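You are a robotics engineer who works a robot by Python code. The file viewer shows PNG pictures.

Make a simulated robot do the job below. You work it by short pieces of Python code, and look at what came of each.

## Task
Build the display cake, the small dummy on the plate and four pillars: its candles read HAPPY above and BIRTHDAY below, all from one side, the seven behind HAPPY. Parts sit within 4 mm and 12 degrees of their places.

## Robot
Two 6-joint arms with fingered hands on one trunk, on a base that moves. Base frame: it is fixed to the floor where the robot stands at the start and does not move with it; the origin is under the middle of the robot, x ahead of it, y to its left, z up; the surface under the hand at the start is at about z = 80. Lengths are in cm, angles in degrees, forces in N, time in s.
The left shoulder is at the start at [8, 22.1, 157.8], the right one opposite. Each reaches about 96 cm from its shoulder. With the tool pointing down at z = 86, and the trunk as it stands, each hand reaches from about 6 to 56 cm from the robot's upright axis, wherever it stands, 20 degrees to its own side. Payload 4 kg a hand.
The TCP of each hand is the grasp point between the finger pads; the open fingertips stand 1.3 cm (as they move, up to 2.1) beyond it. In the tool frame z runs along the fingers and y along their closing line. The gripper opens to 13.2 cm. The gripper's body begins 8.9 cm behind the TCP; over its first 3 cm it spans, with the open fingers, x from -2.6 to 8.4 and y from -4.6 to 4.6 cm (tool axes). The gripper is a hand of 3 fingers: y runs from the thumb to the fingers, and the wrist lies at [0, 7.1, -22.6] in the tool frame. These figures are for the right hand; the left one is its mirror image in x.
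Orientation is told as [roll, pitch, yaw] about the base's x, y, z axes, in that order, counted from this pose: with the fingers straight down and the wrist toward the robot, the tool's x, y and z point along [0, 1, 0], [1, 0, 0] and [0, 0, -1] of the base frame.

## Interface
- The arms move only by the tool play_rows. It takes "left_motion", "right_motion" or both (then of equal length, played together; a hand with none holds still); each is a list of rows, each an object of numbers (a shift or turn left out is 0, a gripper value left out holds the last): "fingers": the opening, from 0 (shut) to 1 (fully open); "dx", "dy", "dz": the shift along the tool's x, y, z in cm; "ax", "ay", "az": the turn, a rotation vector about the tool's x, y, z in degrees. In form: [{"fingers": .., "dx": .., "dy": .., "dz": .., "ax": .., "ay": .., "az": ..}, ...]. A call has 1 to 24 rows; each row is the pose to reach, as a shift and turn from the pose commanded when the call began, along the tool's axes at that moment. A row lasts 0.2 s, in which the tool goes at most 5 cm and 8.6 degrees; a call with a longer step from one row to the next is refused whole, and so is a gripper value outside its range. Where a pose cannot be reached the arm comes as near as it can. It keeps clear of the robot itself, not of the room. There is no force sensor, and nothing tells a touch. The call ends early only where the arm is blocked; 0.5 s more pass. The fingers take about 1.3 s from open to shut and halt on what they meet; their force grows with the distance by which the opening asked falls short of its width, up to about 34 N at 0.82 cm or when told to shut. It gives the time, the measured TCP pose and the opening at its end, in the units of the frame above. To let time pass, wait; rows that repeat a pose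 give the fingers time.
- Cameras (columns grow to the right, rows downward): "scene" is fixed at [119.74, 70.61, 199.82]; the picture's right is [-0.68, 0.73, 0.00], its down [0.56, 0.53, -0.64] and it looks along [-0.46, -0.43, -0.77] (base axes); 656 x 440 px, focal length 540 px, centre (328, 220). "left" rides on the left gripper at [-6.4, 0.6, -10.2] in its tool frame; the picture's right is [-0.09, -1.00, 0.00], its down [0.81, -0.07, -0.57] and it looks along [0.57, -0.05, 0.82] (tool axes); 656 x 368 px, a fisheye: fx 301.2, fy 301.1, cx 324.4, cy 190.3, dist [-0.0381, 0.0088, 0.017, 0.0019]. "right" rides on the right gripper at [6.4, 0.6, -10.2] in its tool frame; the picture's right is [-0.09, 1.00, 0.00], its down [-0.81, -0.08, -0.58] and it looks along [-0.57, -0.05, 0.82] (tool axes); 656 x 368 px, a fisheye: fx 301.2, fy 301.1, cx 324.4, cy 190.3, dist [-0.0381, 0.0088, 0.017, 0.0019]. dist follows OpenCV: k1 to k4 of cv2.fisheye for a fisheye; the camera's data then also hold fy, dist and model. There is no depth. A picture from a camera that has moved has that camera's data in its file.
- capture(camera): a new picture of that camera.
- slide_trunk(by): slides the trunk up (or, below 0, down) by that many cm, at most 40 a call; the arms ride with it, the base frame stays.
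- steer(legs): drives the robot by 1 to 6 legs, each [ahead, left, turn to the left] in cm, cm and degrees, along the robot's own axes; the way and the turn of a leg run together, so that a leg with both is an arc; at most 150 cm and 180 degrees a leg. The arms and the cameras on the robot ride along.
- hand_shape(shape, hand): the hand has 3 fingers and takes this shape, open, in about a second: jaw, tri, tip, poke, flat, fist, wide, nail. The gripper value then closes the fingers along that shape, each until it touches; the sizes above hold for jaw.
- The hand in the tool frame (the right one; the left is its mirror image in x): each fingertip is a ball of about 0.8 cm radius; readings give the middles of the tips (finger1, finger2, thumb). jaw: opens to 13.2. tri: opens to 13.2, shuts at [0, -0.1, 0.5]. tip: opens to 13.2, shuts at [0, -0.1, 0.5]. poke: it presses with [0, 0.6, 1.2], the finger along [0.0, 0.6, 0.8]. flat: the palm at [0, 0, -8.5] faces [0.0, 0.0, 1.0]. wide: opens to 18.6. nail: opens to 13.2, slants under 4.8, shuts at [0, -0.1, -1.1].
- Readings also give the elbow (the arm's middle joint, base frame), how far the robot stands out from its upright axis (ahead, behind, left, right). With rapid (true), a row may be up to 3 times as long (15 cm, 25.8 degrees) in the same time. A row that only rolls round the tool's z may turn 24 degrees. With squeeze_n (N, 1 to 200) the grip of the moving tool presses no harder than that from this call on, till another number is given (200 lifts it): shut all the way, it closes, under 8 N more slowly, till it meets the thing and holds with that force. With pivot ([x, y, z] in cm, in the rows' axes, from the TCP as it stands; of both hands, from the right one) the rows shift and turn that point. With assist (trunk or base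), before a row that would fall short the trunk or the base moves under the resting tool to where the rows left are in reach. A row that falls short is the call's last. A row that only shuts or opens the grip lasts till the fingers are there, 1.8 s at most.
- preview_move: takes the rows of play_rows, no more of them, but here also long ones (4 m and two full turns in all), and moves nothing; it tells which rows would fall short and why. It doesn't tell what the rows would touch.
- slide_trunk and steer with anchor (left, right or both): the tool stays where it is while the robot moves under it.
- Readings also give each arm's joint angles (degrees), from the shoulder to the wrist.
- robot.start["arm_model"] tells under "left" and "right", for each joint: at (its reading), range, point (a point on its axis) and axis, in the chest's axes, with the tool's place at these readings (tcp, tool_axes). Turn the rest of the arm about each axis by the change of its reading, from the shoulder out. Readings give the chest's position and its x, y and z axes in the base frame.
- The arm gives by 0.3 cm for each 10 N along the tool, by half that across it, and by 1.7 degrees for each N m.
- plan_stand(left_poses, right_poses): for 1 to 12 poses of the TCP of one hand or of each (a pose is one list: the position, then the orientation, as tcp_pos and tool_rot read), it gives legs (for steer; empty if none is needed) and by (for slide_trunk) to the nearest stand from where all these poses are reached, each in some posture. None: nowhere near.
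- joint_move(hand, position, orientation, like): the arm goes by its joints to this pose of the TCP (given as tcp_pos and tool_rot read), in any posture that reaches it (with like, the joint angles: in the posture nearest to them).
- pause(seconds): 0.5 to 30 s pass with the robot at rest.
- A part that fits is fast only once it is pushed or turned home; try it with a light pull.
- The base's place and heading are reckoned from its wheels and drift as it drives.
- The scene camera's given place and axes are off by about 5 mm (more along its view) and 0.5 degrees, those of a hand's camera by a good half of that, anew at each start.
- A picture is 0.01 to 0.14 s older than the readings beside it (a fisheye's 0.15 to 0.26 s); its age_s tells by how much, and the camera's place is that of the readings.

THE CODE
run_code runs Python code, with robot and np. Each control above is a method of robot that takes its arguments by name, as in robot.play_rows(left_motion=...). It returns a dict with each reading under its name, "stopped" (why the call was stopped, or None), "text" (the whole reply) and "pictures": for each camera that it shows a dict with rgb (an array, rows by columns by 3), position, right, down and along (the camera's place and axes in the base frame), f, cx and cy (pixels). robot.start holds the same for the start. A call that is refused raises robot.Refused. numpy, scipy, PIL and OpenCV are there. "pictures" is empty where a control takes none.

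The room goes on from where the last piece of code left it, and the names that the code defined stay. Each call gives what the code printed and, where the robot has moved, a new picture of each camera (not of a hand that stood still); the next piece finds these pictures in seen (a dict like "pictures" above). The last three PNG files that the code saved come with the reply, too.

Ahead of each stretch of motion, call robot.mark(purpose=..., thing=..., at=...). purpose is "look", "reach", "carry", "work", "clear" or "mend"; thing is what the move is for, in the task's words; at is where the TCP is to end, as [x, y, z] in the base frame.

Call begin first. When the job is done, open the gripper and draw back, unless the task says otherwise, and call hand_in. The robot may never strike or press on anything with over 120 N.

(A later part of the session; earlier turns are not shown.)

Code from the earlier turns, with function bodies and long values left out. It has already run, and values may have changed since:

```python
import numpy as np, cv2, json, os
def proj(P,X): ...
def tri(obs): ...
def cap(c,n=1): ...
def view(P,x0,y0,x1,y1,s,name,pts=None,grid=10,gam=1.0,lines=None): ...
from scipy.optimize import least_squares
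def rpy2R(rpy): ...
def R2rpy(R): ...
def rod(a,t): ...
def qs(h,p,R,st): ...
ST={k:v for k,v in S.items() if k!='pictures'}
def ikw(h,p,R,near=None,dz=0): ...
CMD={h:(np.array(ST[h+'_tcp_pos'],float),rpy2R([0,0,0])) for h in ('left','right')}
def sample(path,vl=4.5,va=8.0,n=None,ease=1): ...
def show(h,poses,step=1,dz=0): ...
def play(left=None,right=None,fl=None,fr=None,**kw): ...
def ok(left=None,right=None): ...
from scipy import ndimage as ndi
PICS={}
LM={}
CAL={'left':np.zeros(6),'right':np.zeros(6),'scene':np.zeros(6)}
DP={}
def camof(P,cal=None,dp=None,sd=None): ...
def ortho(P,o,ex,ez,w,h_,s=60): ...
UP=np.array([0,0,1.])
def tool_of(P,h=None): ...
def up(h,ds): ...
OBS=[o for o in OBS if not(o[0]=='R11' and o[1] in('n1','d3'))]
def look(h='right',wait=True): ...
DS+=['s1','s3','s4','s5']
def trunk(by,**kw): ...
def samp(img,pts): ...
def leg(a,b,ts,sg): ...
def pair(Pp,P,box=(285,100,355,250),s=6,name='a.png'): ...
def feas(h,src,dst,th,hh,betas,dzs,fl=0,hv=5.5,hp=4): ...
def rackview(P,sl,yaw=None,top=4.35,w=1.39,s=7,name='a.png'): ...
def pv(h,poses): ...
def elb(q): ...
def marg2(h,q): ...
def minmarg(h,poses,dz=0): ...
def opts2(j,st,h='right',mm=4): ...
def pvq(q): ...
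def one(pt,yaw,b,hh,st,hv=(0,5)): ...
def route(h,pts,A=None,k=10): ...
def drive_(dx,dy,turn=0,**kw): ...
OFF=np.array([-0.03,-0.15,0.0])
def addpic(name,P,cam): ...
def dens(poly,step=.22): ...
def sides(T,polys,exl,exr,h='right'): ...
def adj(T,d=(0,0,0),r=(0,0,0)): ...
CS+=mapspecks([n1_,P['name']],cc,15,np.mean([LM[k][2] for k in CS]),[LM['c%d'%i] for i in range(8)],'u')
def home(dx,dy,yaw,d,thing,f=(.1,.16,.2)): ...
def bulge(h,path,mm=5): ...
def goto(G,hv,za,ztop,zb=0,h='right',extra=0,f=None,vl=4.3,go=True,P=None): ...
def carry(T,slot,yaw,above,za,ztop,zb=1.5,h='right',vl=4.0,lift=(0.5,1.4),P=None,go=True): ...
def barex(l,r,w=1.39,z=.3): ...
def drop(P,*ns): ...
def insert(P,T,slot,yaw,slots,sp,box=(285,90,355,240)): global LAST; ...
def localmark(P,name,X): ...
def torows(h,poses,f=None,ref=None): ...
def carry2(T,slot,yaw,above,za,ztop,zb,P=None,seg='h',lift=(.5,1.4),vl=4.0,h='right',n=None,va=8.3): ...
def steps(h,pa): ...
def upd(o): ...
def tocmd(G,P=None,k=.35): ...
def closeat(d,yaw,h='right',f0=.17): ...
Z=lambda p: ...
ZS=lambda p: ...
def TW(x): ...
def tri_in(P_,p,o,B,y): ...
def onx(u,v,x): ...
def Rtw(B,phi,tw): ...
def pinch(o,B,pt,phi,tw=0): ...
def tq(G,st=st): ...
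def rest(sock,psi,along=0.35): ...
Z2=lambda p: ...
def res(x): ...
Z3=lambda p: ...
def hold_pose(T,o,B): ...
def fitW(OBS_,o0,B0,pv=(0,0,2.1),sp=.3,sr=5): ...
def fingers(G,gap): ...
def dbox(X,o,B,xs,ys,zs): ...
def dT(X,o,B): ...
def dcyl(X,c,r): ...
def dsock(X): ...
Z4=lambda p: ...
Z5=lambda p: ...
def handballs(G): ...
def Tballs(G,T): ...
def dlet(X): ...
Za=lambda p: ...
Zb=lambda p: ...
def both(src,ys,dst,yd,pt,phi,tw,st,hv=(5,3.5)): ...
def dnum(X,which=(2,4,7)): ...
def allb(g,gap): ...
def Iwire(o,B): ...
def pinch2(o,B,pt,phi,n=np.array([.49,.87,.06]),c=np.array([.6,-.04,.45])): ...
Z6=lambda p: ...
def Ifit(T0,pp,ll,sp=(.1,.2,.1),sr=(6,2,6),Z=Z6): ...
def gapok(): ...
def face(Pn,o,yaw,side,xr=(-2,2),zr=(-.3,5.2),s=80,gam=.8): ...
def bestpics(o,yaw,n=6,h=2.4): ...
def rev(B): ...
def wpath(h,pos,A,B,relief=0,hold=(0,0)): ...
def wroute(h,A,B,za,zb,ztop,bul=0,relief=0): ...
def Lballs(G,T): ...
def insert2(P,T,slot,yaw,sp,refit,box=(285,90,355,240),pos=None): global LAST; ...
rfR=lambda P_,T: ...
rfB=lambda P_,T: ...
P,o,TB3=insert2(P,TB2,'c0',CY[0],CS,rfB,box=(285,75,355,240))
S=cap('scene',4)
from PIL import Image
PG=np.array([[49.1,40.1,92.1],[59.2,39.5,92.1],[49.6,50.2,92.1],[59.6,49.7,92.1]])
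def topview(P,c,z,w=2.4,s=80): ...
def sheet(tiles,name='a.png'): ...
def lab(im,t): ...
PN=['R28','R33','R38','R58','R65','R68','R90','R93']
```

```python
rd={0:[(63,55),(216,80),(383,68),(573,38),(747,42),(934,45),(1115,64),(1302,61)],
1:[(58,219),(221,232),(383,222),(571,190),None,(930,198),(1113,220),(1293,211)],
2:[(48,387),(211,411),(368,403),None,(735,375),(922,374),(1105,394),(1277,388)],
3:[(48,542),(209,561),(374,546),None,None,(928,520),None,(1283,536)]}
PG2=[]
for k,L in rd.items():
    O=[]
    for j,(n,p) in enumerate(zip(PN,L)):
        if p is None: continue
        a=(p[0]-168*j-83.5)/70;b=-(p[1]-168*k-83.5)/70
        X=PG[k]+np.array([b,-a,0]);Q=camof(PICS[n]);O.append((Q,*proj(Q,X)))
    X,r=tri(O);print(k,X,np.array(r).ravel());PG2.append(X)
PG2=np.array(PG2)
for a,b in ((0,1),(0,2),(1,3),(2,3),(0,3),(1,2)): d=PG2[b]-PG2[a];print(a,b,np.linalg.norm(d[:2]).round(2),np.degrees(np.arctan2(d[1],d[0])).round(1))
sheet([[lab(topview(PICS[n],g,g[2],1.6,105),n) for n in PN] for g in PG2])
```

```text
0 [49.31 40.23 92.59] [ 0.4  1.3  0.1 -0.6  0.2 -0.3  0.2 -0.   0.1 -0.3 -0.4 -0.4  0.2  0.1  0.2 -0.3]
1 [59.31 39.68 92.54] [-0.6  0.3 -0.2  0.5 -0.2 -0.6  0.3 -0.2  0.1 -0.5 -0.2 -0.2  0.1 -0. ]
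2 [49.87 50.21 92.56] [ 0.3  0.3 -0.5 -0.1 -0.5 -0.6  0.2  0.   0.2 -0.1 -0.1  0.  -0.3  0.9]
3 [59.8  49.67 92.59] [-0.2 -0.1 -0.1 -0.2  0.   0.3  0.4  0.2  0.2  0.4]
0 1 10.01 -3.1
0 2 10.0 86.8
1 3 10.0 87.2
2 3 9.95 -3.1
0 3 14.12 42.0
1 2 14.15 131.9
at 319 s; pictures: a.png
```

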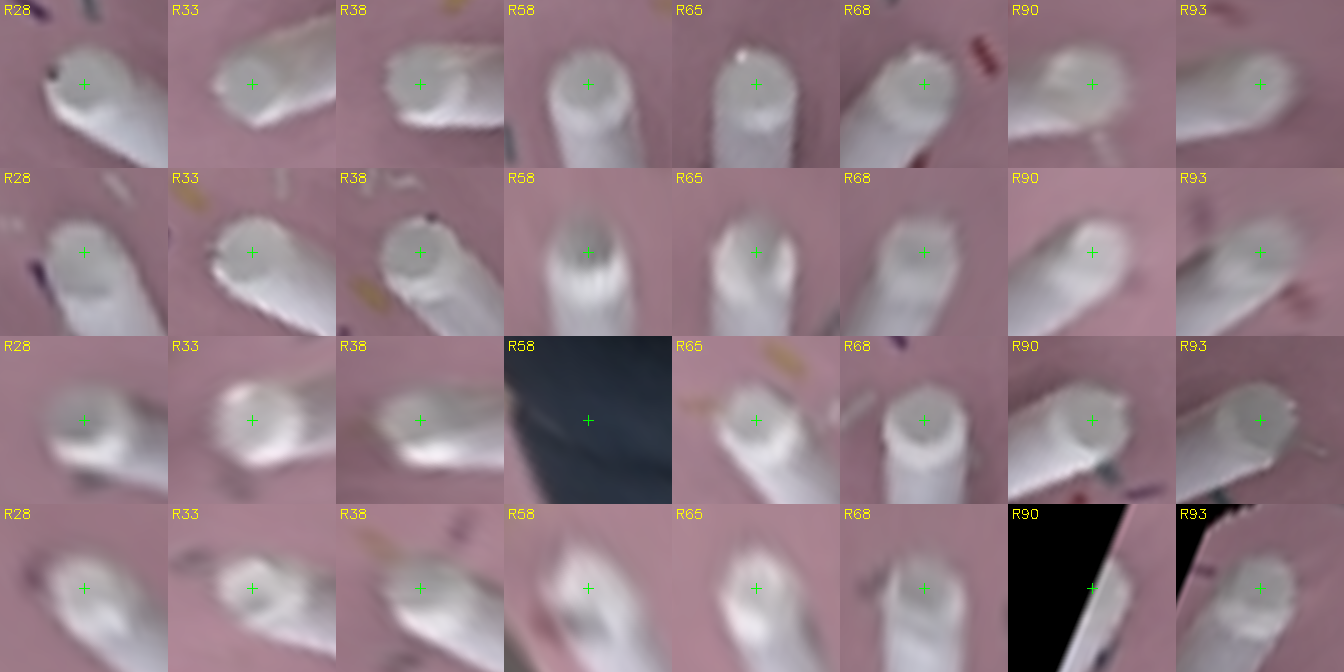

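```python
PC=PG2.mean(0);PA=-3.05
PG=np.array([PC+rod(UP,np.radians(PA))@[a,b,0] for a,b in ((-5,-5),(5,-5),(-5,5),(5,5))]);print(PG)
for n,P in PICS.items():
    if n[0] not in'RL' : continue
    Q=camof(P);s=''
    for i in range(4):
      for z in (90.77,81):
        g=np.r_[LM['p%d'%i][:2],z]
        u=proj(Q,g);d=g-Q['position']
        s+=' %5.1f'%np.linalg.norm(d) if (10<u[0]<645 and 10<u[1]<358 and d@Q['along']>0) else '     -'
    nob=sum(o[0]==n for o in OBS)
    if s.count('-')<8: print(n,s,nob,Q['position'].round(1))
```

```text
[[49.31 40.22 92.57]
 [59.3  39.69 92.57]
 [49.85 50.21 92.57]
 [59.83 49.67 92.57]]
R0   25.7  33.3  29.2  36.1  23.1  31.3  29.2  36.1 15 [ 62.7 -21.6 108.7]
R1   21.5  30.3  25.0  32.9     -     -     -     - 32 [ 54.1 -25.4 109.4]
R2   22.9  28.4     -  28.5     -  38.9     -     - 7 [ 31.1 -42.1 100.4]
R3      -  25.1     -     -     -     -     -     - 5 [ 30.8 -42.3  94.5]
R4      -  24.8     -     -     -     -     -     - 3 [ 31.  -42.3  94.4]
R5   22.6  27.7     -  27.8     -  38.4     -     - 9 [ 30.9 -42.3  99.2]
R7   22.3     -     -     -     -     -     -     - 29 [ 64.7 -23.1 102.8]
R8   21.7     -     -     -     -     -     -     - 28 [ 64.6 -23.  101.9]
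R9   21.3     -     -     -     -     -     -     - 24 [ 64.5 -22.9 100.8]
R10   15.3     -     -     -     -  31.8     -     - 3 [ 39.1 -35.6 100.6]
R11      -  18.7     -     -     -     -     -     - 2 [ 38.9 -36.1  95.5]
R25      -  28.1     -     -     -     -     -     - 4 [ 31.5 -34.8 101.3]
R26      -  24.6     -     -     -     -     -     - 2 [ 31.5 -34.7  96.2]
R43   25.2  33.2     -     -     -     -     -     - 24 [ 64.5 -26.7 109.9]
R44   22.4  29.7  25.2     -     -     -     -     - 13 [ 64.9 -26.  105.3]
R45   21.8  28.9  24.7     -     -     -     -     - 12 [ 65.  -25.8 104.1]
R46   21.3  28.2     -     -     -     -     -     - 16 [ 65.1 -25.9 103.3]
R49   26.3  33.8  28.1  35.3     -     -     -     - 11 [ 67.8 -27.9 109.2]
R50   26.4  33.9  28.2  35.4     -     -     -     - 9 [ 67.9 -27.8 109.2]
R51   22.8  29.8  24.7  31.3     -     -     -     - 9 [ 67.5 -28.8 104.7]
R52   22.3  29.1     -  30.7     -     -     -     - 8 [ 67.6 -28.7 103.8]
R53   21.7  28.3     -  29.9     -     -     -     - 12 [ 67.6 -28.7 102.7]
R87      -  26.5  23.7  28.9     -     -     -  38.4 0 [ 32.7 -31.7  99.8]
R88      -  22.9     -  25.7     -     -     -     - 0 [ 33.4 -31.6  95.3]
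R89      -  22.9     -  25.6     -     -     -     - 0 [ 33.4 -31.8  95.4]
R90   95.9  98.4 102.2 104.5  97.8 100.2 106.0 108.2 29 [ 46.4  58.  110.6]
R91   95.3  97.4 101.7 103.6  97.3  99.4 105.6 107.5 27 [ 46.   58.3 106.4]
R92   95.2  97.2 101.6 103.5  97.2  99.2 105.5 107.3 26 [ 46.   58.3 105.6]
R93   95.2  97.2 101.6 103.4  97.2  99.1 105.5 107.2 26 [ 45.9  58.3 105.1]
R94   95.0  96.9 101.4 103.2  97.1  98.9 105.3 107.0 24 [ 46.   58.3 104.3]
at 319 s; pictures: none, as the robot has not moved
```

```python
view(PICS['R0'],0,0,656,368,2,'a.png',gam=.8)
view(PICS['R87'],0,0,656,368,2,'b.png',gam=.8)
view(PICS['R51'],0,0,656,368,2,'c.png',gam=.8)
```

```text
at 319 s; pictures: a.png, b.png, c.png
```

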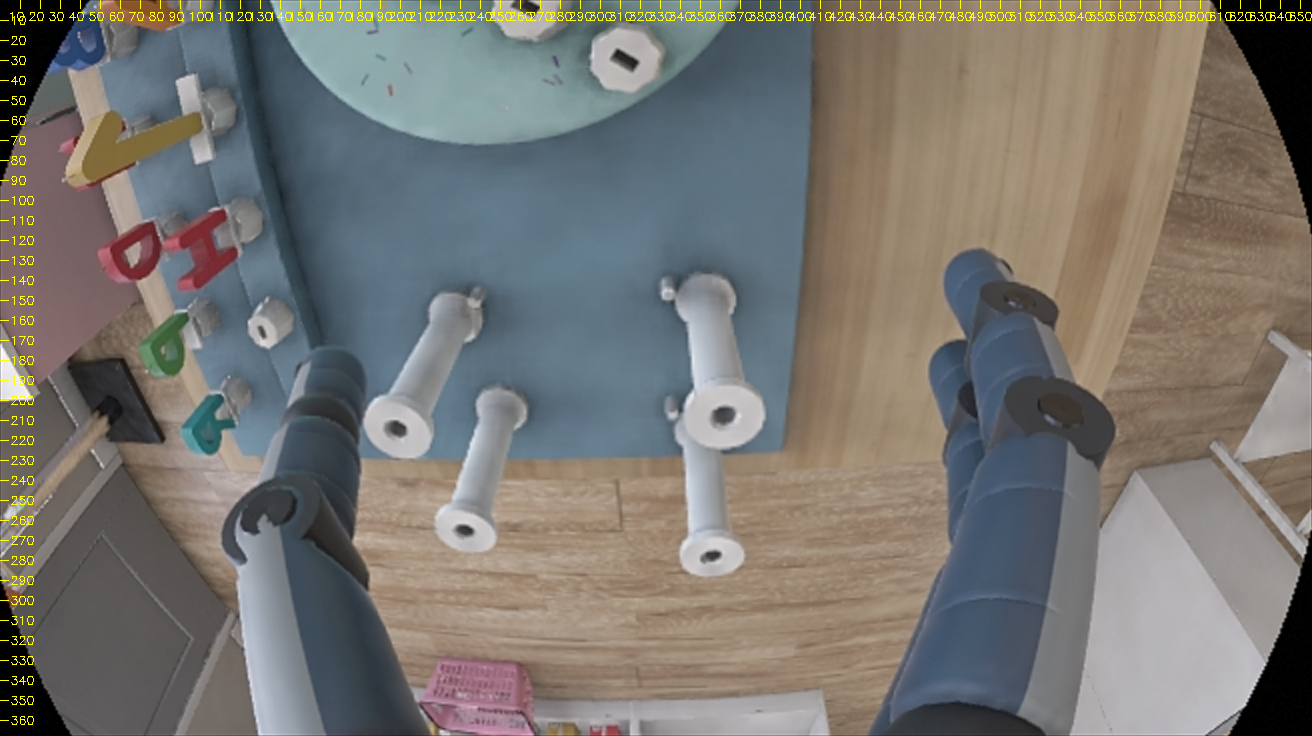

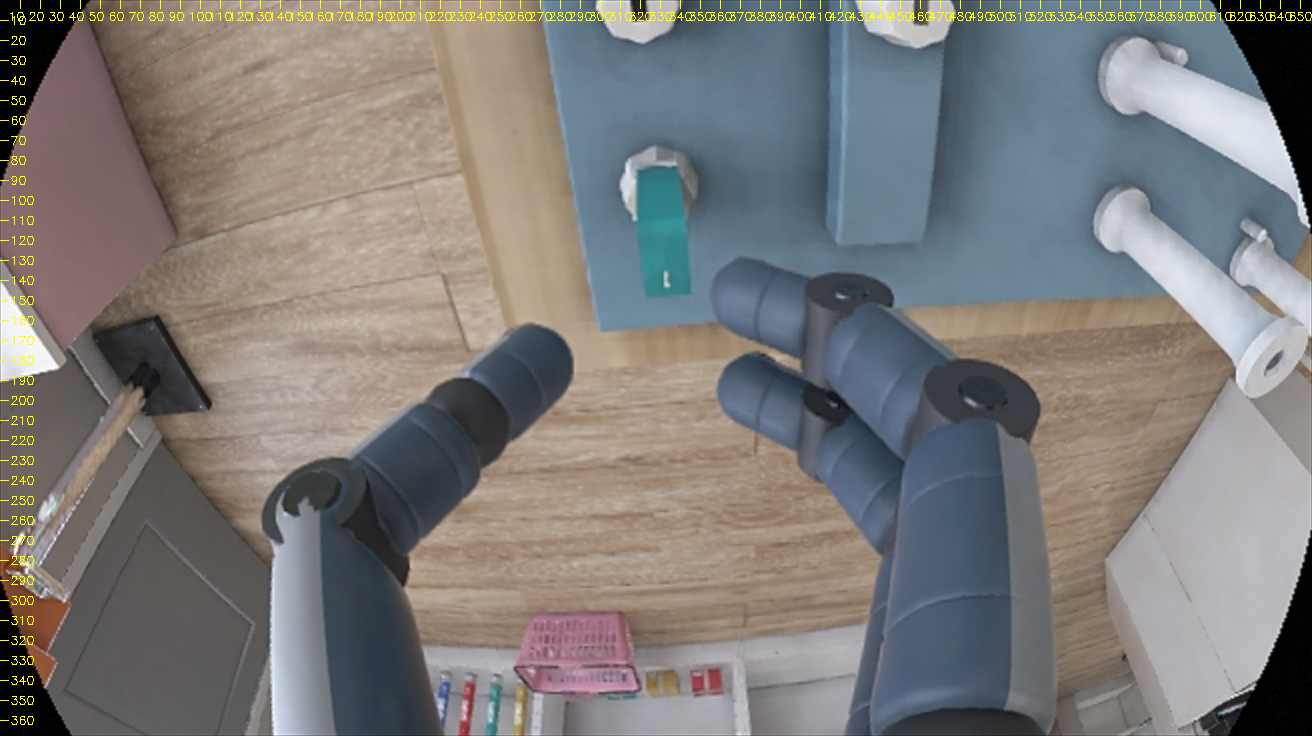

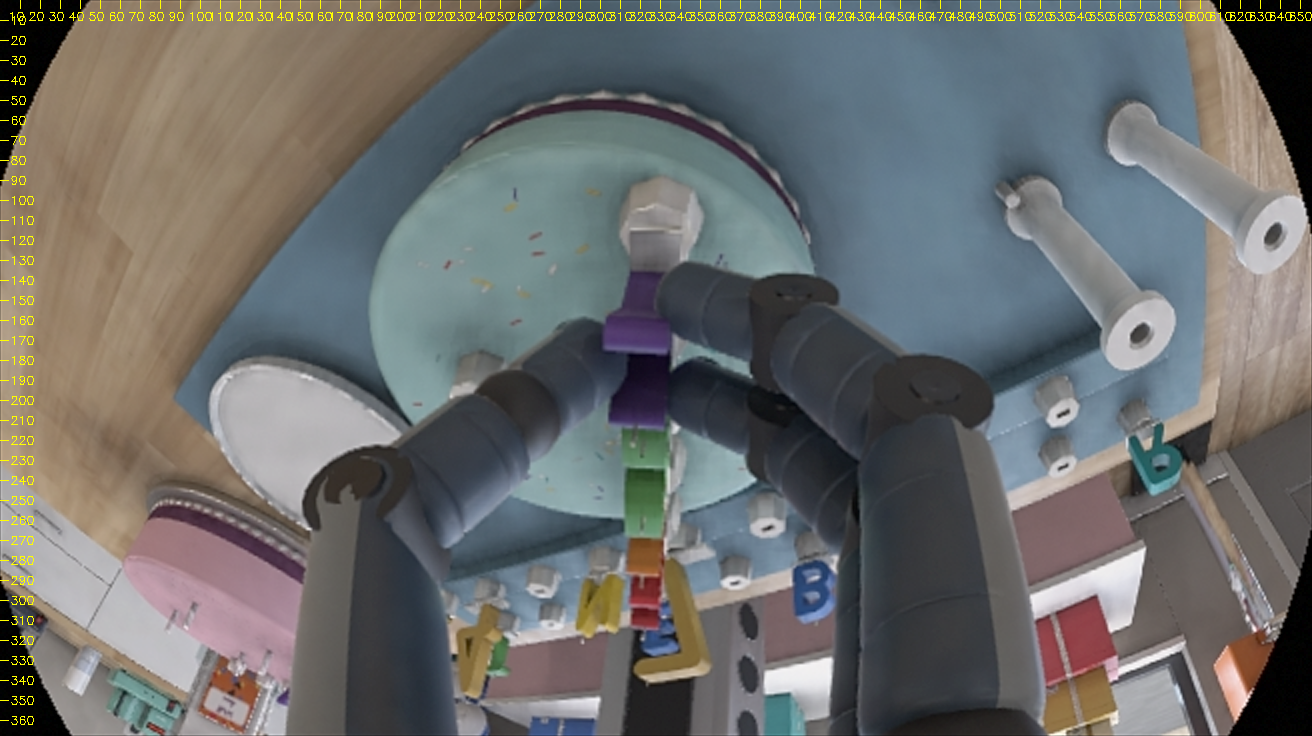

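```python
def vert(p,yaw): return np.array(p,float),rpy2R([0,0,yaw])
def rng_(p,zs,st):
    out=[]
    for yaw in range(-180,180,10):
        m=99
        for z in zs:
            o=qs('right',*vert([p[0],p[1],z],yaw),st)
            m=min(m,marg2('right',o[0]) if o else -99)
        out.append((m,yaw))
    good=[y for m,y in out if m>=3]
    b=max(out)
    return '%3d@%4d n%2d'%(b[0],b[1],len(good))
for by in (27.16,22,17,12):
  for cz in (150,144,138,132,126):
    st_=(2.0+0.056*(by-15),by,0,cz)
    print(by,cz,'|',' | '.join(rng_(LM['p%d'%i],(88,92),st_) for i in range(4)),'||',' | '.join(rng_(g,(96.9,101),st_) for g in PG))
```

```text
27.16 150 |  24@ 110 n20 |  15@ 150 n12 |  -4@ 140 n 0 | -99@ 170 n 0 ||  32@-180 n18 |  28@-110 n21 |  27@-170 n21 |  18@-160 n13
27.16 144 |  28@ 100 n22 |  21@ 160 n18 |  13@ 160 n 9 | -99@ 170 n 0 ||  26@-100 n15 |  29@-100 n18 |  31@-170 n17 |  22@-110 n17
27.16 138 |  30@  90 n18 |  26@ 100 n22 |  18@ 120 n14 |   6@ 150 n 4 ||  19@-170 n12 |  24@-180 n16 |  23@-170 n14 |  25@-100 n20
27.16 132 |  25@ 170 n16 |  29@ 170 n18 |  22@ 110 n17 |  12@ 160 n 8 ||  12@-110 n 9 |  18@-110 n13 |  17@-100 n12 |  25@-100 n17
27.16 126 |  19@ 100 n14 |  23@ 170 n14 |  24@-180 n20 |  17@ 160 n12 ||   5@-160 n 5 |  11@-110 n 9 |  12@-160 n10 |  19@-100 n14
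22 150 |  28@ 110 n25 |  21@ 110 n16 |  11@ 160 n 7 | -99@ 170 n 0 ||  31@ -90 n19 |  23@-170 n20 |  22@-100 n17 |  10@-120 n 6
22 144 |  32@ 100 n19 |  26@ 100 n24 |  18@ 170 n14 |   7@ 120 n 6 ||  27@-170 n16 |  26@-180 n20 |  26@-160 n21 |  16@-110 n12
22 138 |  30@ 100 n17 |  29@  90 n18 |  22@-180 n18 |  15@ 120 n12 ||  21@-100 n14 |  27@-180 n16 |  28@ -90 n17 |  19@-160 n14
22 132 |  22@ 100 n15 |  26@ 170 n16 |  26@-180 n20 |  19@ 110 n16 ||  14@-100 n11 |  20@-180 n14 |  22@ -90 n14 |  21@-100 n16
22 126 |  17@ 170 n11 |  21@ 100 n14 |  25@ 110 n17 |  22@ 170 n16 ||   9@-160 n 7 |  16@-110 n12 |  17@-160 n12 |  23@-100 n18
17 150 |  31@ 110 n22 |  25@ 110 n24 |  16@ 170 n12 |   5@ 130 n 2 ||  27@-170 n22 |  18@-160 n13 |  14@-150 n10 | -99@ 170 n 0
17 144 |  35@ 100 n18 |  30@ 100 n21 |  22@-180 n18 |  15@ 120 n10 ||  31@-170 n17 |  22@-110 n17 |  20@-150 n14 |   5@-120 n 3
17 138 |  29@-180 n16 |  31@ 100 n17 |  25@-170 n22 |  20@ 170 n15 ||  23@-170 n14 |  25@-100 n20 |  22@-160 n18 |  12@-150 n 8
17 132 |  21@ 110 n14 |  24@ 100 n15 |  29@-170 n16 |  24@ 110 n19 ||  17@-100 n12 |  25@-100 n17 |  25@ -90 n18 |  15@-110 n10
17 126 |  14@ 110 n10 |  18@ 170 n12 |  22@ 110 n14 |  26@-180 n18 ||  13@-160 n10 |  19@-100 n14 |  22@ -90 n16 |  16@-160 n12
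12 150 |  33@ 110 n21 |  28@ 110 n23 |  19@ 130 n15 |  13@ 130 n 9 ||  22@-100 n17 |  10@-120 n 6 |   0@-130 n 0 | -99@ 170 n 0
12 144 |  34@-170 n18 |  33@-180 n19 |  24@ 120 n21 |  20@ 170 n15 ||  26@-160 n21 |  16@-110 n12 |  11@-140 n 7 | -99@ 170 n 0
12 138 |  28@ 110 n15 |  30@-180 n17 |  29@-170 n20 |  24@-180 n20 ||  28@ -90 n17 |  19@-160 n14 |  15@-100 n10 | -99@ 170 n 0
12 132 |  20@-180 n13 |  22@-180 n14 |  26@-170 n16 |  27@ 110 n19 ||  22@ -90 n14 |  21@-100 n16 |  18@-150 n13 |   1@-120 n 0
12 126 |  13@ 120 n 9 |  16@ 110 n11 |  22@ 120 n14 |  25@ 110 n16 ||  17@-160 n12 |  23@-100 n18 |  19@ -90 n14 |   4@-110 n 4
at 319 s; pictures: none, as the robot has not moved
```

```python
def side(P,c,z0,w=5,h_=12,s=60,axis=UP):
    Q=camof(P) if 'cam' in P else P;c=np.r_[c[:2],z0];d=c-Q['position'];ex=np.cross(d,axis);ex/=np.linalg.norm(ex)
    im=np.ascontiguousarray(ortho(P,c,ex,axis,w,h_,s))
    for a in np.arange(-2,2.1,.5):
        u=int((a+w/2)*s);cv2.line(im,(u,0),(u,10 if a%1 else 20),(255,255,0),1);cv2.line(im,(u,im.shape[0]-(10 if a%1 else 20)),(u,im.shape[0]),(255,255,0),1)
    for z in range(int(np.ceil(z0-h_/2)),int(z0+h_/2)+1):
        v=int((z0+h_/2-z)*s);cv2.line(im,(0,v),(10,v),(255,255,0),1);cv2.putText(im,str(z),(12,v+4),0,.4,(255,255,0),1)
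    return im
sheet([[side(PICS[n],LM[p],86,5,14,56) for n,p in (('R51','p0'),('R53','p0'),('R51','p1'),('R87','p1'),('R0','p2'))]])
```

```text
at 319 s; pictures: a.png
```

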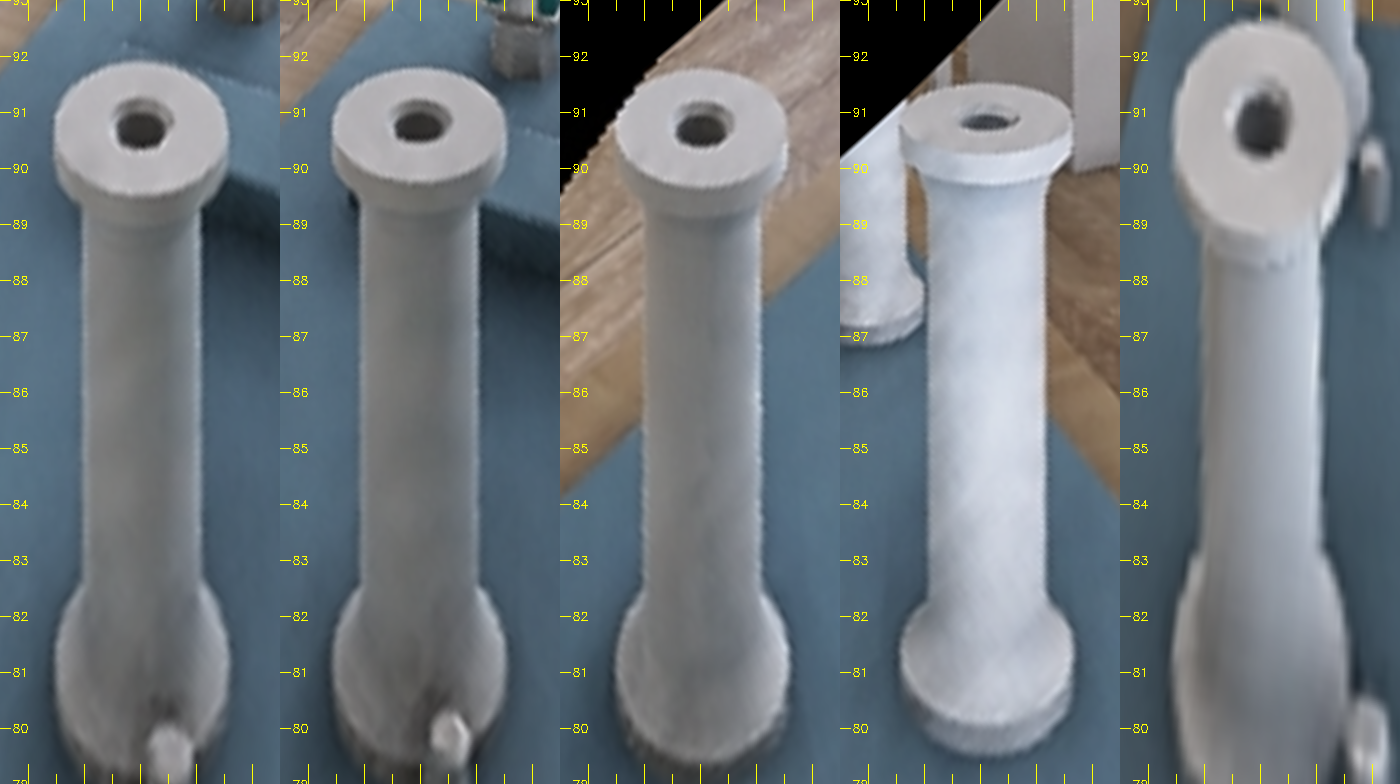

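```python
RF,RS,PH=1.52,1.05,10.0
def pilmodel(C,f,a,rf=None,rs=None):
    "silhouette points and tangents of a pillar with foot f and axis a seen from C; kinds 0 top rim,1 shaft,2 foot"
    rf=rf or RF;rs=rs or RS
    d=C-f;e1=d-a*(d@a);D_=np.linalg.norm(e1);e1/=D_;e2=np.cross(a,e1);X=[];N=[];K=[]
    rad=lambda t:e1*np.cos(t)+e2*np.sin(t)
    tf=np.arccos(min(1,rf/D_));ts=np.arccos(min(1,rs/D_))
    for t in np.linspace(tf+.1,2*np.pi-tf-.1,22): X.append(f+a*PH+rf*rad(t));N.append((rad(t),np.cross(a,rad(t))));K.append(0)
    for sg in (1,-1):
        for h_ in np.linspace(2,8,13): X.append(f+a*h_+rs*rad(sg*ts));N.append((rad(sg*ts),a));K.append(1)
    for t in np.linspace(-tf+.15,tf-.15,16): X.append(f+rf*rad(t));N.append((rad(t),np.cross(a,rad(t))));K.append(2)
    for sg in (1,-1):
        for t in (tf+.1,tf+.3): X.append(f+a*.5+rf*rad(sg*t));N.append((rad(sg*t),np.cross(a,rad(sg*t))));K.append(3)
    return np.array(X),np.array(N),np.array(K)
def occl(C,X,B,m=.12):
    if B is None or not len(B): return np.zeros(len(X),bool)
    d=X-C;L=np.linalg.norm(d,axis=1);d=d/L[:,None];w=B[:,:3]-C;t=d@w.T
    dist=np.sqrt(np.maximum(0,(w**2).sum(1)[None]-t**2))
    return ((dist<B[None,:,3]+m)&(t>0)).any(1)
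def pilfit(P,Q,f0,a0,balls=None,sp=(.5,.5,.3),sr=3,its=(6,3,2,1.5),name='a.png',kinds=(0,1,2,3),pv=7.,s=4):
    C=Q['position'];img=ndi.gaussian_filter(P['f32'],(.5,.5,0));a0=np.array(a0,float);f0=np.array(f0,float)
    b1=np.cross([0,1,0],a0);b1/=np.linalg.norm(b1);b2=np.cross(a0,b1)
    def T(x):
        a=a0+np.radians(x[3])*b1+np.radians(x[4])*b2;a/=np.linalg.norm(a);return f0+a0*pv+x[:3]-a*pv,a
    x=np.zeros(5)
    for r in its:
        X,N,K=pilmodel(C,*T(x));u=proj(Q,X);tg=proj(Q,X+.01*N[:,1])-u;tg/=np.linalg.norm(tg,axis=1)[:,None];n=np.c_[tg[:,1],-tg[:,0]]
        n*=np.sign(((proj(Q,X+.01*N[:,0])-u)*n).sum(1))[:,None]
        f,a=T(x);top=f+a*PH;t=((top-C)@a)/((X-C)@a);hid=(K>0)&(np.linalg.norm(C+(X-C)*t[:,None]-top,axis=1)<RF+.6)&(t<1)
        good=~occl(C,X,balls)&~hid&np.isin(K,kinds)&(u[:,0]>4)&(u[:,0]<651)&(u[:,1]>4)&(u[:,1]<363)
        d=np.arange(-r-1,r+1.01,.125);pr=samp(img,u[:,None]+d[None,:,None]*n[:,None])
        dp_=pr[:,8:]-pr[:,:-8];lum=dp_.mean(-1,keepdims=True);g=np.sqrt((.6*lum[...,0])**2+4*((dp_-lum)**2).mean(-1));dd=d[4:-4]
        j=(g*np.exp(-(dd/(1.5*r))**2)).argmax(1);gm=g[np.arange(len(X)),j];E_=u+dd[j][:,None]*n;good&=(gm>4)&(np.abs(dd[j])<r)
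        res=lambda x:((E_-proj(Q,pilmodel(C,*T(x))[0]))*n).sum(1)
        S_=least_squares(lambda x:np.r_[res(x)[good]/.4,x[:3]/sp,x[3:]/sr],x,loss='soft_l1');x=S_.x
    cov=np.linalg.inv(S_.jac.T@S_.jac);J=np.array([(T(x+1e-4*e)[0]-T(x)[0])/1e-4 for e in np.eye(5)]).T;e=res(x);f,a=T(x)
    print('pillar foot',f,'axis',a.round(3),'foot sd',np.sqrt(np.diag(J@cov@J.T)),'by kind',[(int((good&(K==k)).sum()),round(float(np.median(e[good&(K==k)])),2) if (good&(K==k)).any() else None) for k in range(4)],'rms',np.sqrt(np.mean(e[good]**2)).round(2))
    if name:
        u=proj(Q,pilmodel(C,f,a)[0]);lo=u.min(0)-25;hi=u.max(0)+25;s=max(2,min(6,int(800/(hi-lo).max())))
        Image.fromarray(np.hstack([view(P,*lo,*hi,s,None,gam=.8,pts=E_[good],lines=[u[K==0],u[K==1][:13],u[K==1][13:],u[K==2]]),view(P,*lo,*hi,s,None,gam=.8)])).save(name)
    return f,a
for n,p,nm in (('R51','p0','a.png'),('R53','p0',None),('R51','p1',None),('R0','p2','b.png'),('R0','p3',None),('R0','p1',None),('R0','p0',None)):
    print(n,p,LM[p]);pilfit(PICS[n],camof(PICS[n]),LM[p]-UP*10,UP,sr=.05,name=nm)
```

```text
R51 p0 [ 50.82 -35.67  90.77]
pillar foot [ 50.44 -35.8   80.56] axis [ 0. -0.  1.] foot sd [0.05 0.02 0.04] by kind [(22, -0.01), (26, 0.36), (16, -0.22), (4, -0.0)] rms 0.38
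R53 p0 [ 50.82 -35.67  90.77]
pillar foot [ 50.43 -35.85  80.63] axis [ 0. -0.  1.] foot sd [0.05 0.02 0.03] by kind [(22, -0.12), (26, 0.37), (14, -0.27), (4, -0.07)] rms 0.35
R51 p1 [ 51.98 -42.04  90.77]
pillar foot [ 51.48 -42.41  80.43] axis [0. 0. 1.] foot sd [0.03 0.03 0.03] by kind [(15, -0.01), (26, 0.37), (16, -0.07), (4, -0.13)] rms 0.32
R0 p2 [ 64.25 -36.07  90.77]
pillar foot [ 64.25 -36.26  80.77] axis [0. 0. 1.] foot sd [0.01 0.04 0.05] by kind [(22, -0.01), (21, 0.24), (15, -0.2), (4, 0.25)] rms 0.36
R0 p3 [ 63.55 -44.68  90.77]
pillar foot [ 63.56 -44.62  80.95] axis [ 0. -0.  1.] foot sd [0.01 0.08 0.06] by kind [(22, 0.06), (25, 0.0), (8, -0.17), (3, 0.0)] rms 0.3
R0 p1 [ 51.98 -42.04  90.77]
pillar foot [ 51.74 -42.52  80.52] axis [0. 0. 1.] foot sd [0.03 0.05 0.05] by kind [(22, 0.0), (26, 0.24), (16, -0.08), (4, 0.0)] rms 0.26
R0 p0 [ 50.82 -35.67  90.77]
pillar foot [ 50.67 -35.88  80.69] axis [0. 0. 1.] foot sd [0.04 0.05 0.06] by kind [(22, -0.01), (26, 0.26), (15, -0.06), (4, 0.06)] rms 0.33
at 319 s; pictures: a.png, b.png
```

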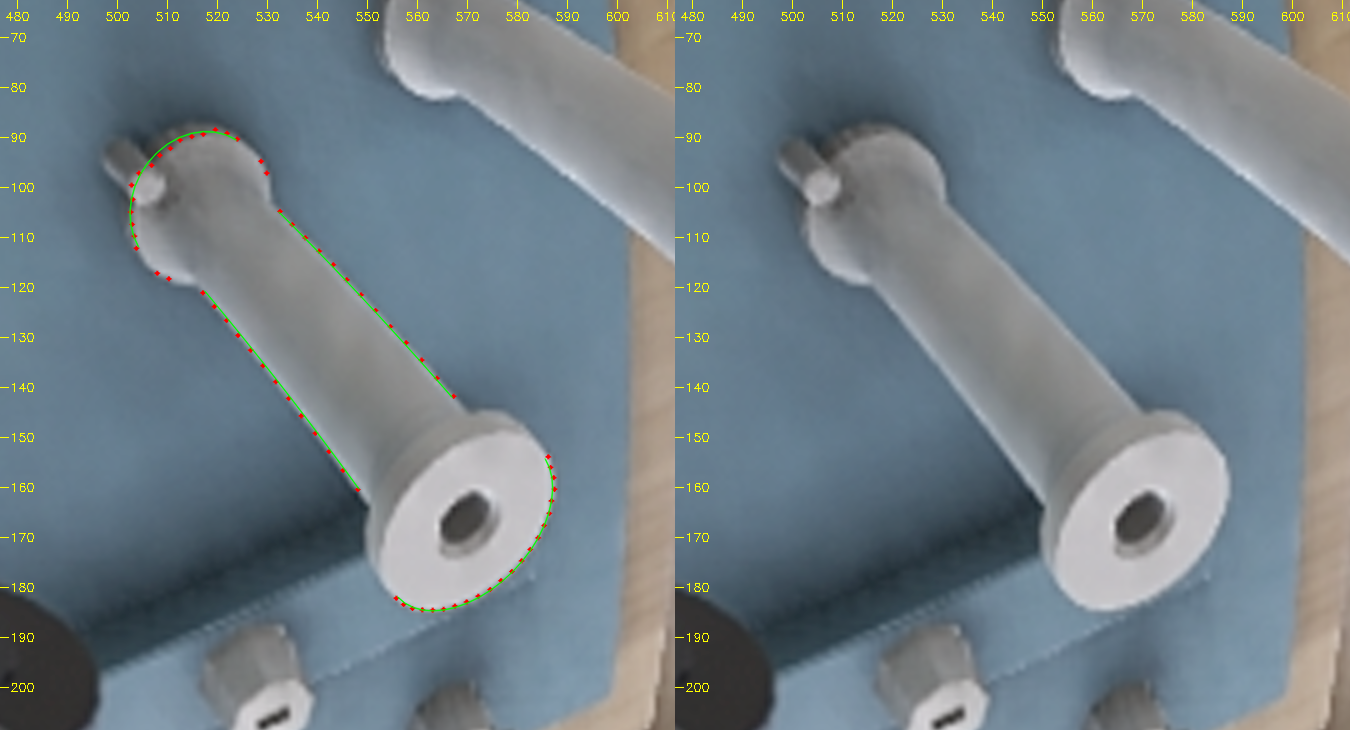

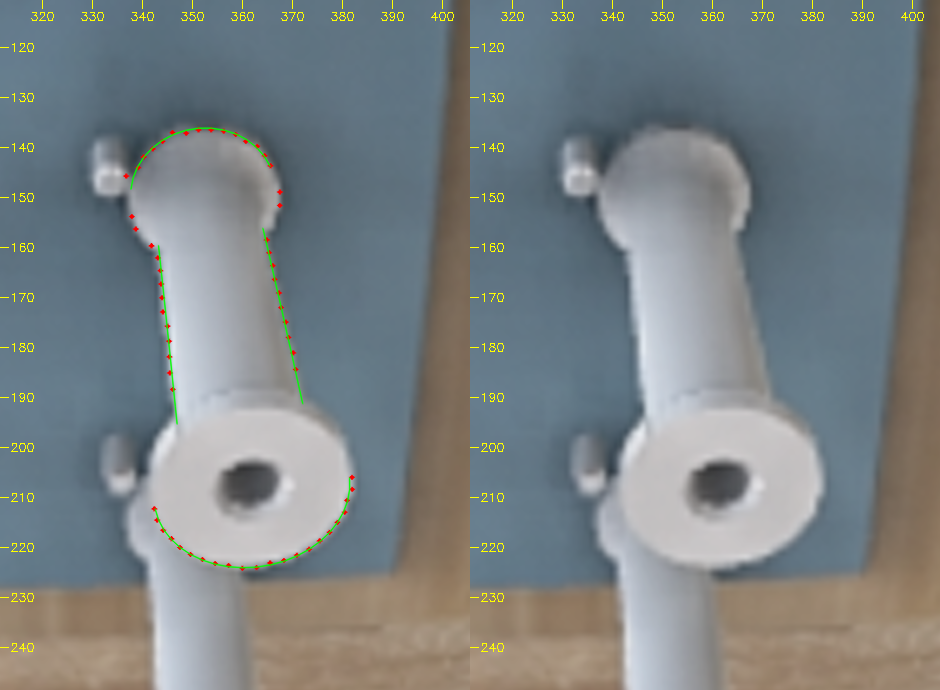

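```python
RF,RS,PH=1.5,1.06,9.9
for n,p,nm in (('R51','p0',None),('R53','p0',None),('R51','p1',None),('R0','p2',None),('R0','p3',None),('R0','p1',None),('R0','p0',None),('R2','p0',None)):
    print(n,p,LM[p],end=' ');pilfit(PICS[n],camof(PICS[n]),LM[p]-UP*10,UP,sr=.05,name=nm)
st=(2.67,27.16,-.8,135.5)
for nm,p,zs in [('p%d'%i,LM['p%d'%i],(88.2,93)) for i in range(4)]+[('g%d'%i,PG[i],(97,102)) for i in range(4)]:
    print(nm,[(y,int(min([marg2('right',o[0]) if (o:=qs('right',*vert([p[0],p[1],z],y),st)) else -99 for z in zs]))) for y in (range(30,150,10) if nm[0]=='p' else range(110,230,10))])
```

```text
R51 p0 [ 50.82 -35.67  90.77] pillar foot [ 50.58 -35.75  80.78] axis [ 0. -0.  1.] foot sd [0.04 0.02 0.04] by kind [(22, 0.0), (26, 0.13), (16, -0.18), (4, 0.0)] rms 0.32
R53 p0 [ 50.82 -35.67  90.77] pillar foot [ 50.57 -35.79  80.83] axis [ 0. -0.  1.] foot sd [0.04 0.02 0.03] by kind [(22, -0.06), (26, 0.13), (14, -0.19), (4, -0.06)] rms 0.27
R51 p1 [ 51.98 -42.04  90.77] pillar foot [ 51.63 -42.28  80.67] axis [-0.  0.  1.] foot sd [0.03 0.02 0.03] by kind [(15, -0.03), (26, 0.11), (16, -0.07), (4, -0.14)] rms 0.26
R0 p2 [ 64.25 -36.07  90.77] pillar foot [ 64.24 -36.13  81.03] axis [0. 0. 1.] foot sd [0.01 0.04 0.05] by kind [(22, -0.0), (21, 0.12), (15, -0.11), (4, 0.25)] rms 0.28
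R0 p3 [ 63.55 -44.68  90.77] pillar foot [ 63.56 -44.51  81.15] axis [ 0. -0.  1.] foot sd [0.01 0.09 0.07] by kind [(22, 0.09), (25, -0.1), (6, -0.1), (2, 0.0)] rms 0.24
R0 p1 [ 51.98 -42.04  90.77] pillar foot [ 51.84 -42.33  80.79] axis [-0.  0.  1.] foot sd [0.03 0.05 0.05] by kind [(22, -0.0), (26, 0.12), (16, -0.0), (4, -0.0)] rms 0.21
R0 p0 [ 50.82 -35.67  90.77] pillar foot [ 50.76 -35.78  80.92] axis [-0.  0.  1.] foot sd [0.04 0.04 0.06] by kind [(22, -0.0), (24, 0.02), (15, 0.09), (4, 0.06)] rms 0.27
R2 p0 [ 50.82 -35.67  90.77] pillar foot [ 50.62 -35.73  80.99] axis [ 0. -0.  1.] foot sd [0.03 0.01 0.02] by kind [(22, 0.01), (26, -0.25), (16, 0.1), (4, 0.19)] rms 0.23
p0 [(30, -2), (40, 2), (50, 7), (60, 12), (70, 17), (80, 22), (90, 26), (100, 26), (110, 16), (120, 6), (130, -3), (140, -2)]
p1 [(30, 5), (40, 10), (50, 14), (60, 19), (70, 23), (80, 25), (90, 26), (100, 24), (110, 14), (120, 4), (130, -6), (140, 1)]
p2 [(30, -99), (40, -99), (50, -99), (60, 4), (70, 9), (80, 13), (90, 16), (100, 18), (110, 19), (120, 17), (130, 6), (140, -5)]
p3 [(30, -99), (40, -99), (50, -99), (60, -99), (70, -99), (80, -99), (90, -99), (100, 4), (110, 7), (120, 9), (130, 0), (140, -3)]
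g0 [(110, -19), (120, -14), (130, -9), (140, -4), (150, 0), (160, 4), (170, 8), (180, 12), (190, 15), (200, 10), (210, 2), (220, -6)]
g1 [(110, -9), (120, -4), (130, 0), (140, 5), (150, 10), (160, 14), (170, 17), (180, 21), (190, 14), (200, 5), (210, -3), (220, -4)]
g2 [(110, -15), (120, -10), (130, -5), (140, 0), (150, 3), (160, 8), (170, 12), (180, 16), (190, 20), (200, 17), (210, 8), (220, 0)]
g3 [(110, 0), (120, 2), (130, 6), (140, 10), (150, 15), (160, 19), (170, 23), (180, 25), (190, 22), (200, 13), (210, 3), (220, -5)]
at 319 s; pictures: none, as the robot has not moved
```

```python
PIL=np.array([[50.7,-35.75,80.8],[51.85,-42.2,80.8],[64.25,-36.15,80.8],[63.55,-44.65,80.8]])
GH=7.45   # TCP above the foot
def pgrip(f,yaw,up_=0):
    R=rpy2R([0,0,yaw]);return np.array(f)+UP*(GH+up_)-R@[0,.17,0],R
A=CMD['right'];A1=(A[0]+UP*3,A[1]);H=tocmd(pgrip(PIL[0],55,5.5+15.3))
print(H[0],R2rpy(H[1]),ikw('right',*H))
for bul in (0,4,8):
  for rel in (0,10):
    pa=up('right',(1,3))+sample(wroute('right',A1,H,3,0,108,bul,rel),4.6,8.2);print(bul,rel,len(pa),minmarg('right',pa),steps('right',pa))
pa=up('right',(1,3))+sample(wroute('right',A1,H,3,0,108,4,0),4.6,8.2);show('right',pa,2);print([round(dlet(allb(g,2.9)),2) for g in pa[:8]]);ok(right=pa)
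```

```text
[ 50.49 -35.99 109.13] [-0.03 -0.03 55.14] [  37.67   33.47   79.6   -41.67 -105.28 -108.  ]
0 0 25 (9.7, 23) (np.float64(4.441029963001863), np.float64(6.291174455259568))
0 10 25 (9.7, 24) (np.float64(4.470135373869709), np.float64(7.349726183871559))
4 0 25 (9.7, 23) (np.float64(4.471166454952084), np.float64(6.431384618188202))
4 10 25 (9.7, 24) (np.float64(4.493584408462145), np.float64(7.14039192170497))
8 0 25 (9.7, 24) (np.float64(4.5380461750844265), np.float64(6.609045731223152))
8 10 25 (9.7, 24) (np.float64(4.55138241105908), np.float64(7.075310809877699))
0 [48.08 56.95 94.9 ] [-30.  -2. 109.] (array([-66.,  40.,  41., -45., -94., -29.]), np.float64(21.3))
2 [48.12 56.62 99.09] [-30.  -2. 109.] (array([ -66.,   36.,   53.,  -46., -100.,  -36.]), np.float64(14.8))
4 [ 48.91  50.3  105.09] [-38. -11. 109.] (array([ -62.,   20.,   87.,  -46., -102.,  -43.]), np.float64(12.8))
6 [ 50.06  41.9  107.72] [-40. -13. 108.] (array([ -55.,   11.,  105.,  -45., -102.,  -50.]), np.float64(12.5))
8 [ 51.26  33.04 108.  ] [-39. -11. 104.] (array([ -47.,    4.,  114.,  -45., -103.,  -56.]), np.float64(12.2))
10 [ 52.3   24.16 108.  ] [-36.  -9.  98.] (array([ -37.,   -0.,  120.,  -44., -103.,  -63.]), np.float64(11.9))
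12 [ 53.04  15.25 108.  ] [-33.  -7.  92.] (array([ -26.,   -2.,  123.,  -44., -103.,  -70.]), np.float64(11.5))
14 [ 53.34   6.32 108.  ] [-30.  -5.  84.] (array([ -14.,   -2.,  124.,  -44., -104.,  -76.]), np.float64(11.2))
16 [ 53.19  -2.62 108.  ] [-26.  -4.  76.] (array([  -1.,    0.,  122.,  -43., -104.,  -83.]), np.float64(10.9))
18 [ 52.65 -11.55 108.  ] [-22.  -2.  68.] (array([  11.,    5.,  118.,  -43., -104.,  -90.]), np.float64(10.6))
20 [ 51.87 -20.46 107.99] [-16.  -1.  62.] (array([  22.,   12.,  109.,  -42., -105.,  -96.]), np.float64(10.3))
22 [ 51.04 -29.35 108.41] [-9.  0. 57.] (array([  32.,   22.,   96.,  -42., -105., -103.]), np.float64(9.9))
24 [ 50.49 -35.99 109.13] [-0. -0. 55.] (array([  38.,   33.,   80.,  -42., -105., -108.]), np.float64(9.7))
[np.float64(0.66), np.float64(0.71), np.float64(1.37), np.float64(4.62), np.float64(7.94), np.float64(11.13), np.float64(11.75), np.float64(10.62)]
right 25 rows (9.7, 23) every row is in reach
at 319 s; pictures: scene
```

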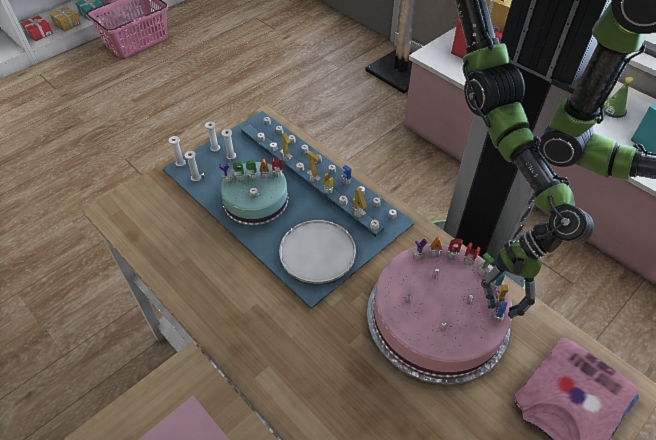

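```python
pa=up('right',(1,3))+sample(wroute('right',A1,H,3,0,106,2,0),4.8,8.2);print(len(pa),steps('right',pa),minmarg('right',pa))
fl_=[.21]*5+list(np.linspace(.21,.39,8))
robot.mark(purpose='reach',thing='first pillar',at=[float(x) for x in pgrip(PIL[0],55)[0]])
play(right=pa,fr=fl_)
Lp=cap('left');view(Lp,0,0,656,368,1.5,'a.png',grid=0)
```

```text
24 (np.float64(4.621764997509452), np.float64(6.539493741217083)) (9.7, 22)
right t 324.0 at [ 50.26 -35.89 109.25] [0.0, -0.1, 54.9] err [-0.23  0.1   0.12] [ 0.07 -0.02 -0.24] gap 5.19 q [  38.   32.   82.  -42. -106. -109.] chest [2.92, 27.15, 150.7]
at 324 s; pictures: scene, right, a.png
```

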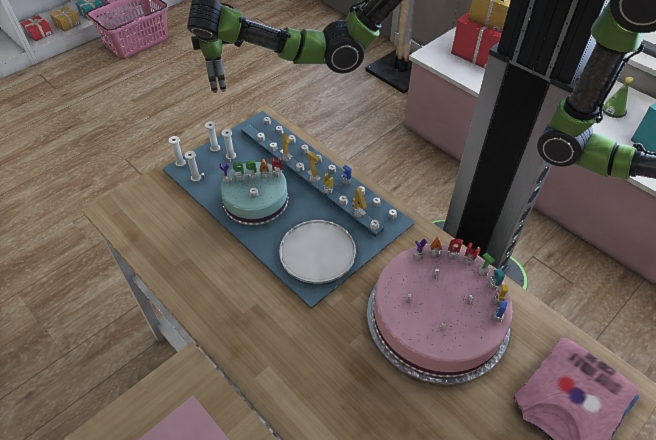

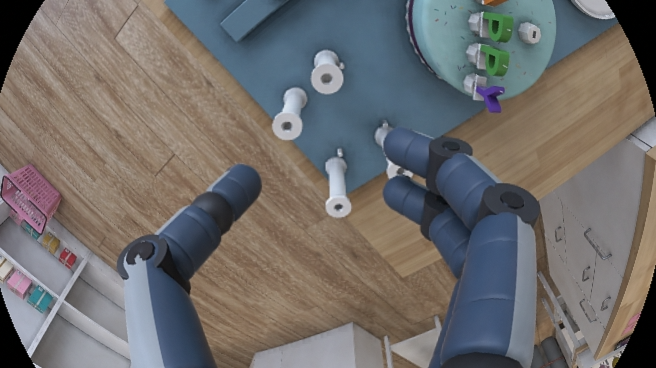

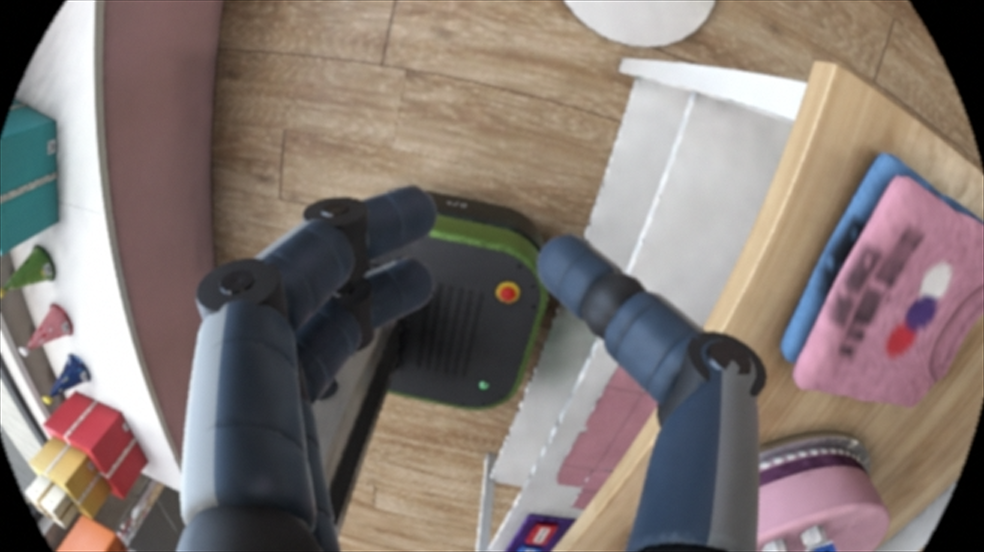

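```python
trunk(-15.3)
P=look();LAST=P
f,a=pilfit(P,camof(P),PIL[0],UP,sr=.3,its=(12,6,3,2,1.5),balls=fingers(tool_of(P),5.2))
print(tool_of(P)[0],pgrip(f,55)[0])
view(P,0,0,656,368,2,'b.png',gam=.8,grid=0)
```

```text
left [11.36 82.12 80.95] err [-0.09 -0.23  0.17] [ 100.  -11.  117.   36. -102.   93.]
right [ 50.36 -35.81  93.94] err [-0.13  0.18  0.11] [  38.   33.   82.  -42. -106. -109.]
chest [3.09, 27.12, 135.43]
pillar foot [ 50.77 -35.8   81.16] axis [-0. -0.  1.] foot sd [0.01 0.01 0.06] by kind [(22, 0.02), (14, -0.24), (16, 0.12), (4, 0.13)] rms 0.24
[ 50.45 -36.03  93.92] [ 50.68 -35.94  88.61]
at 327 s; pictures: scene, right, left, a.png, b.png
```

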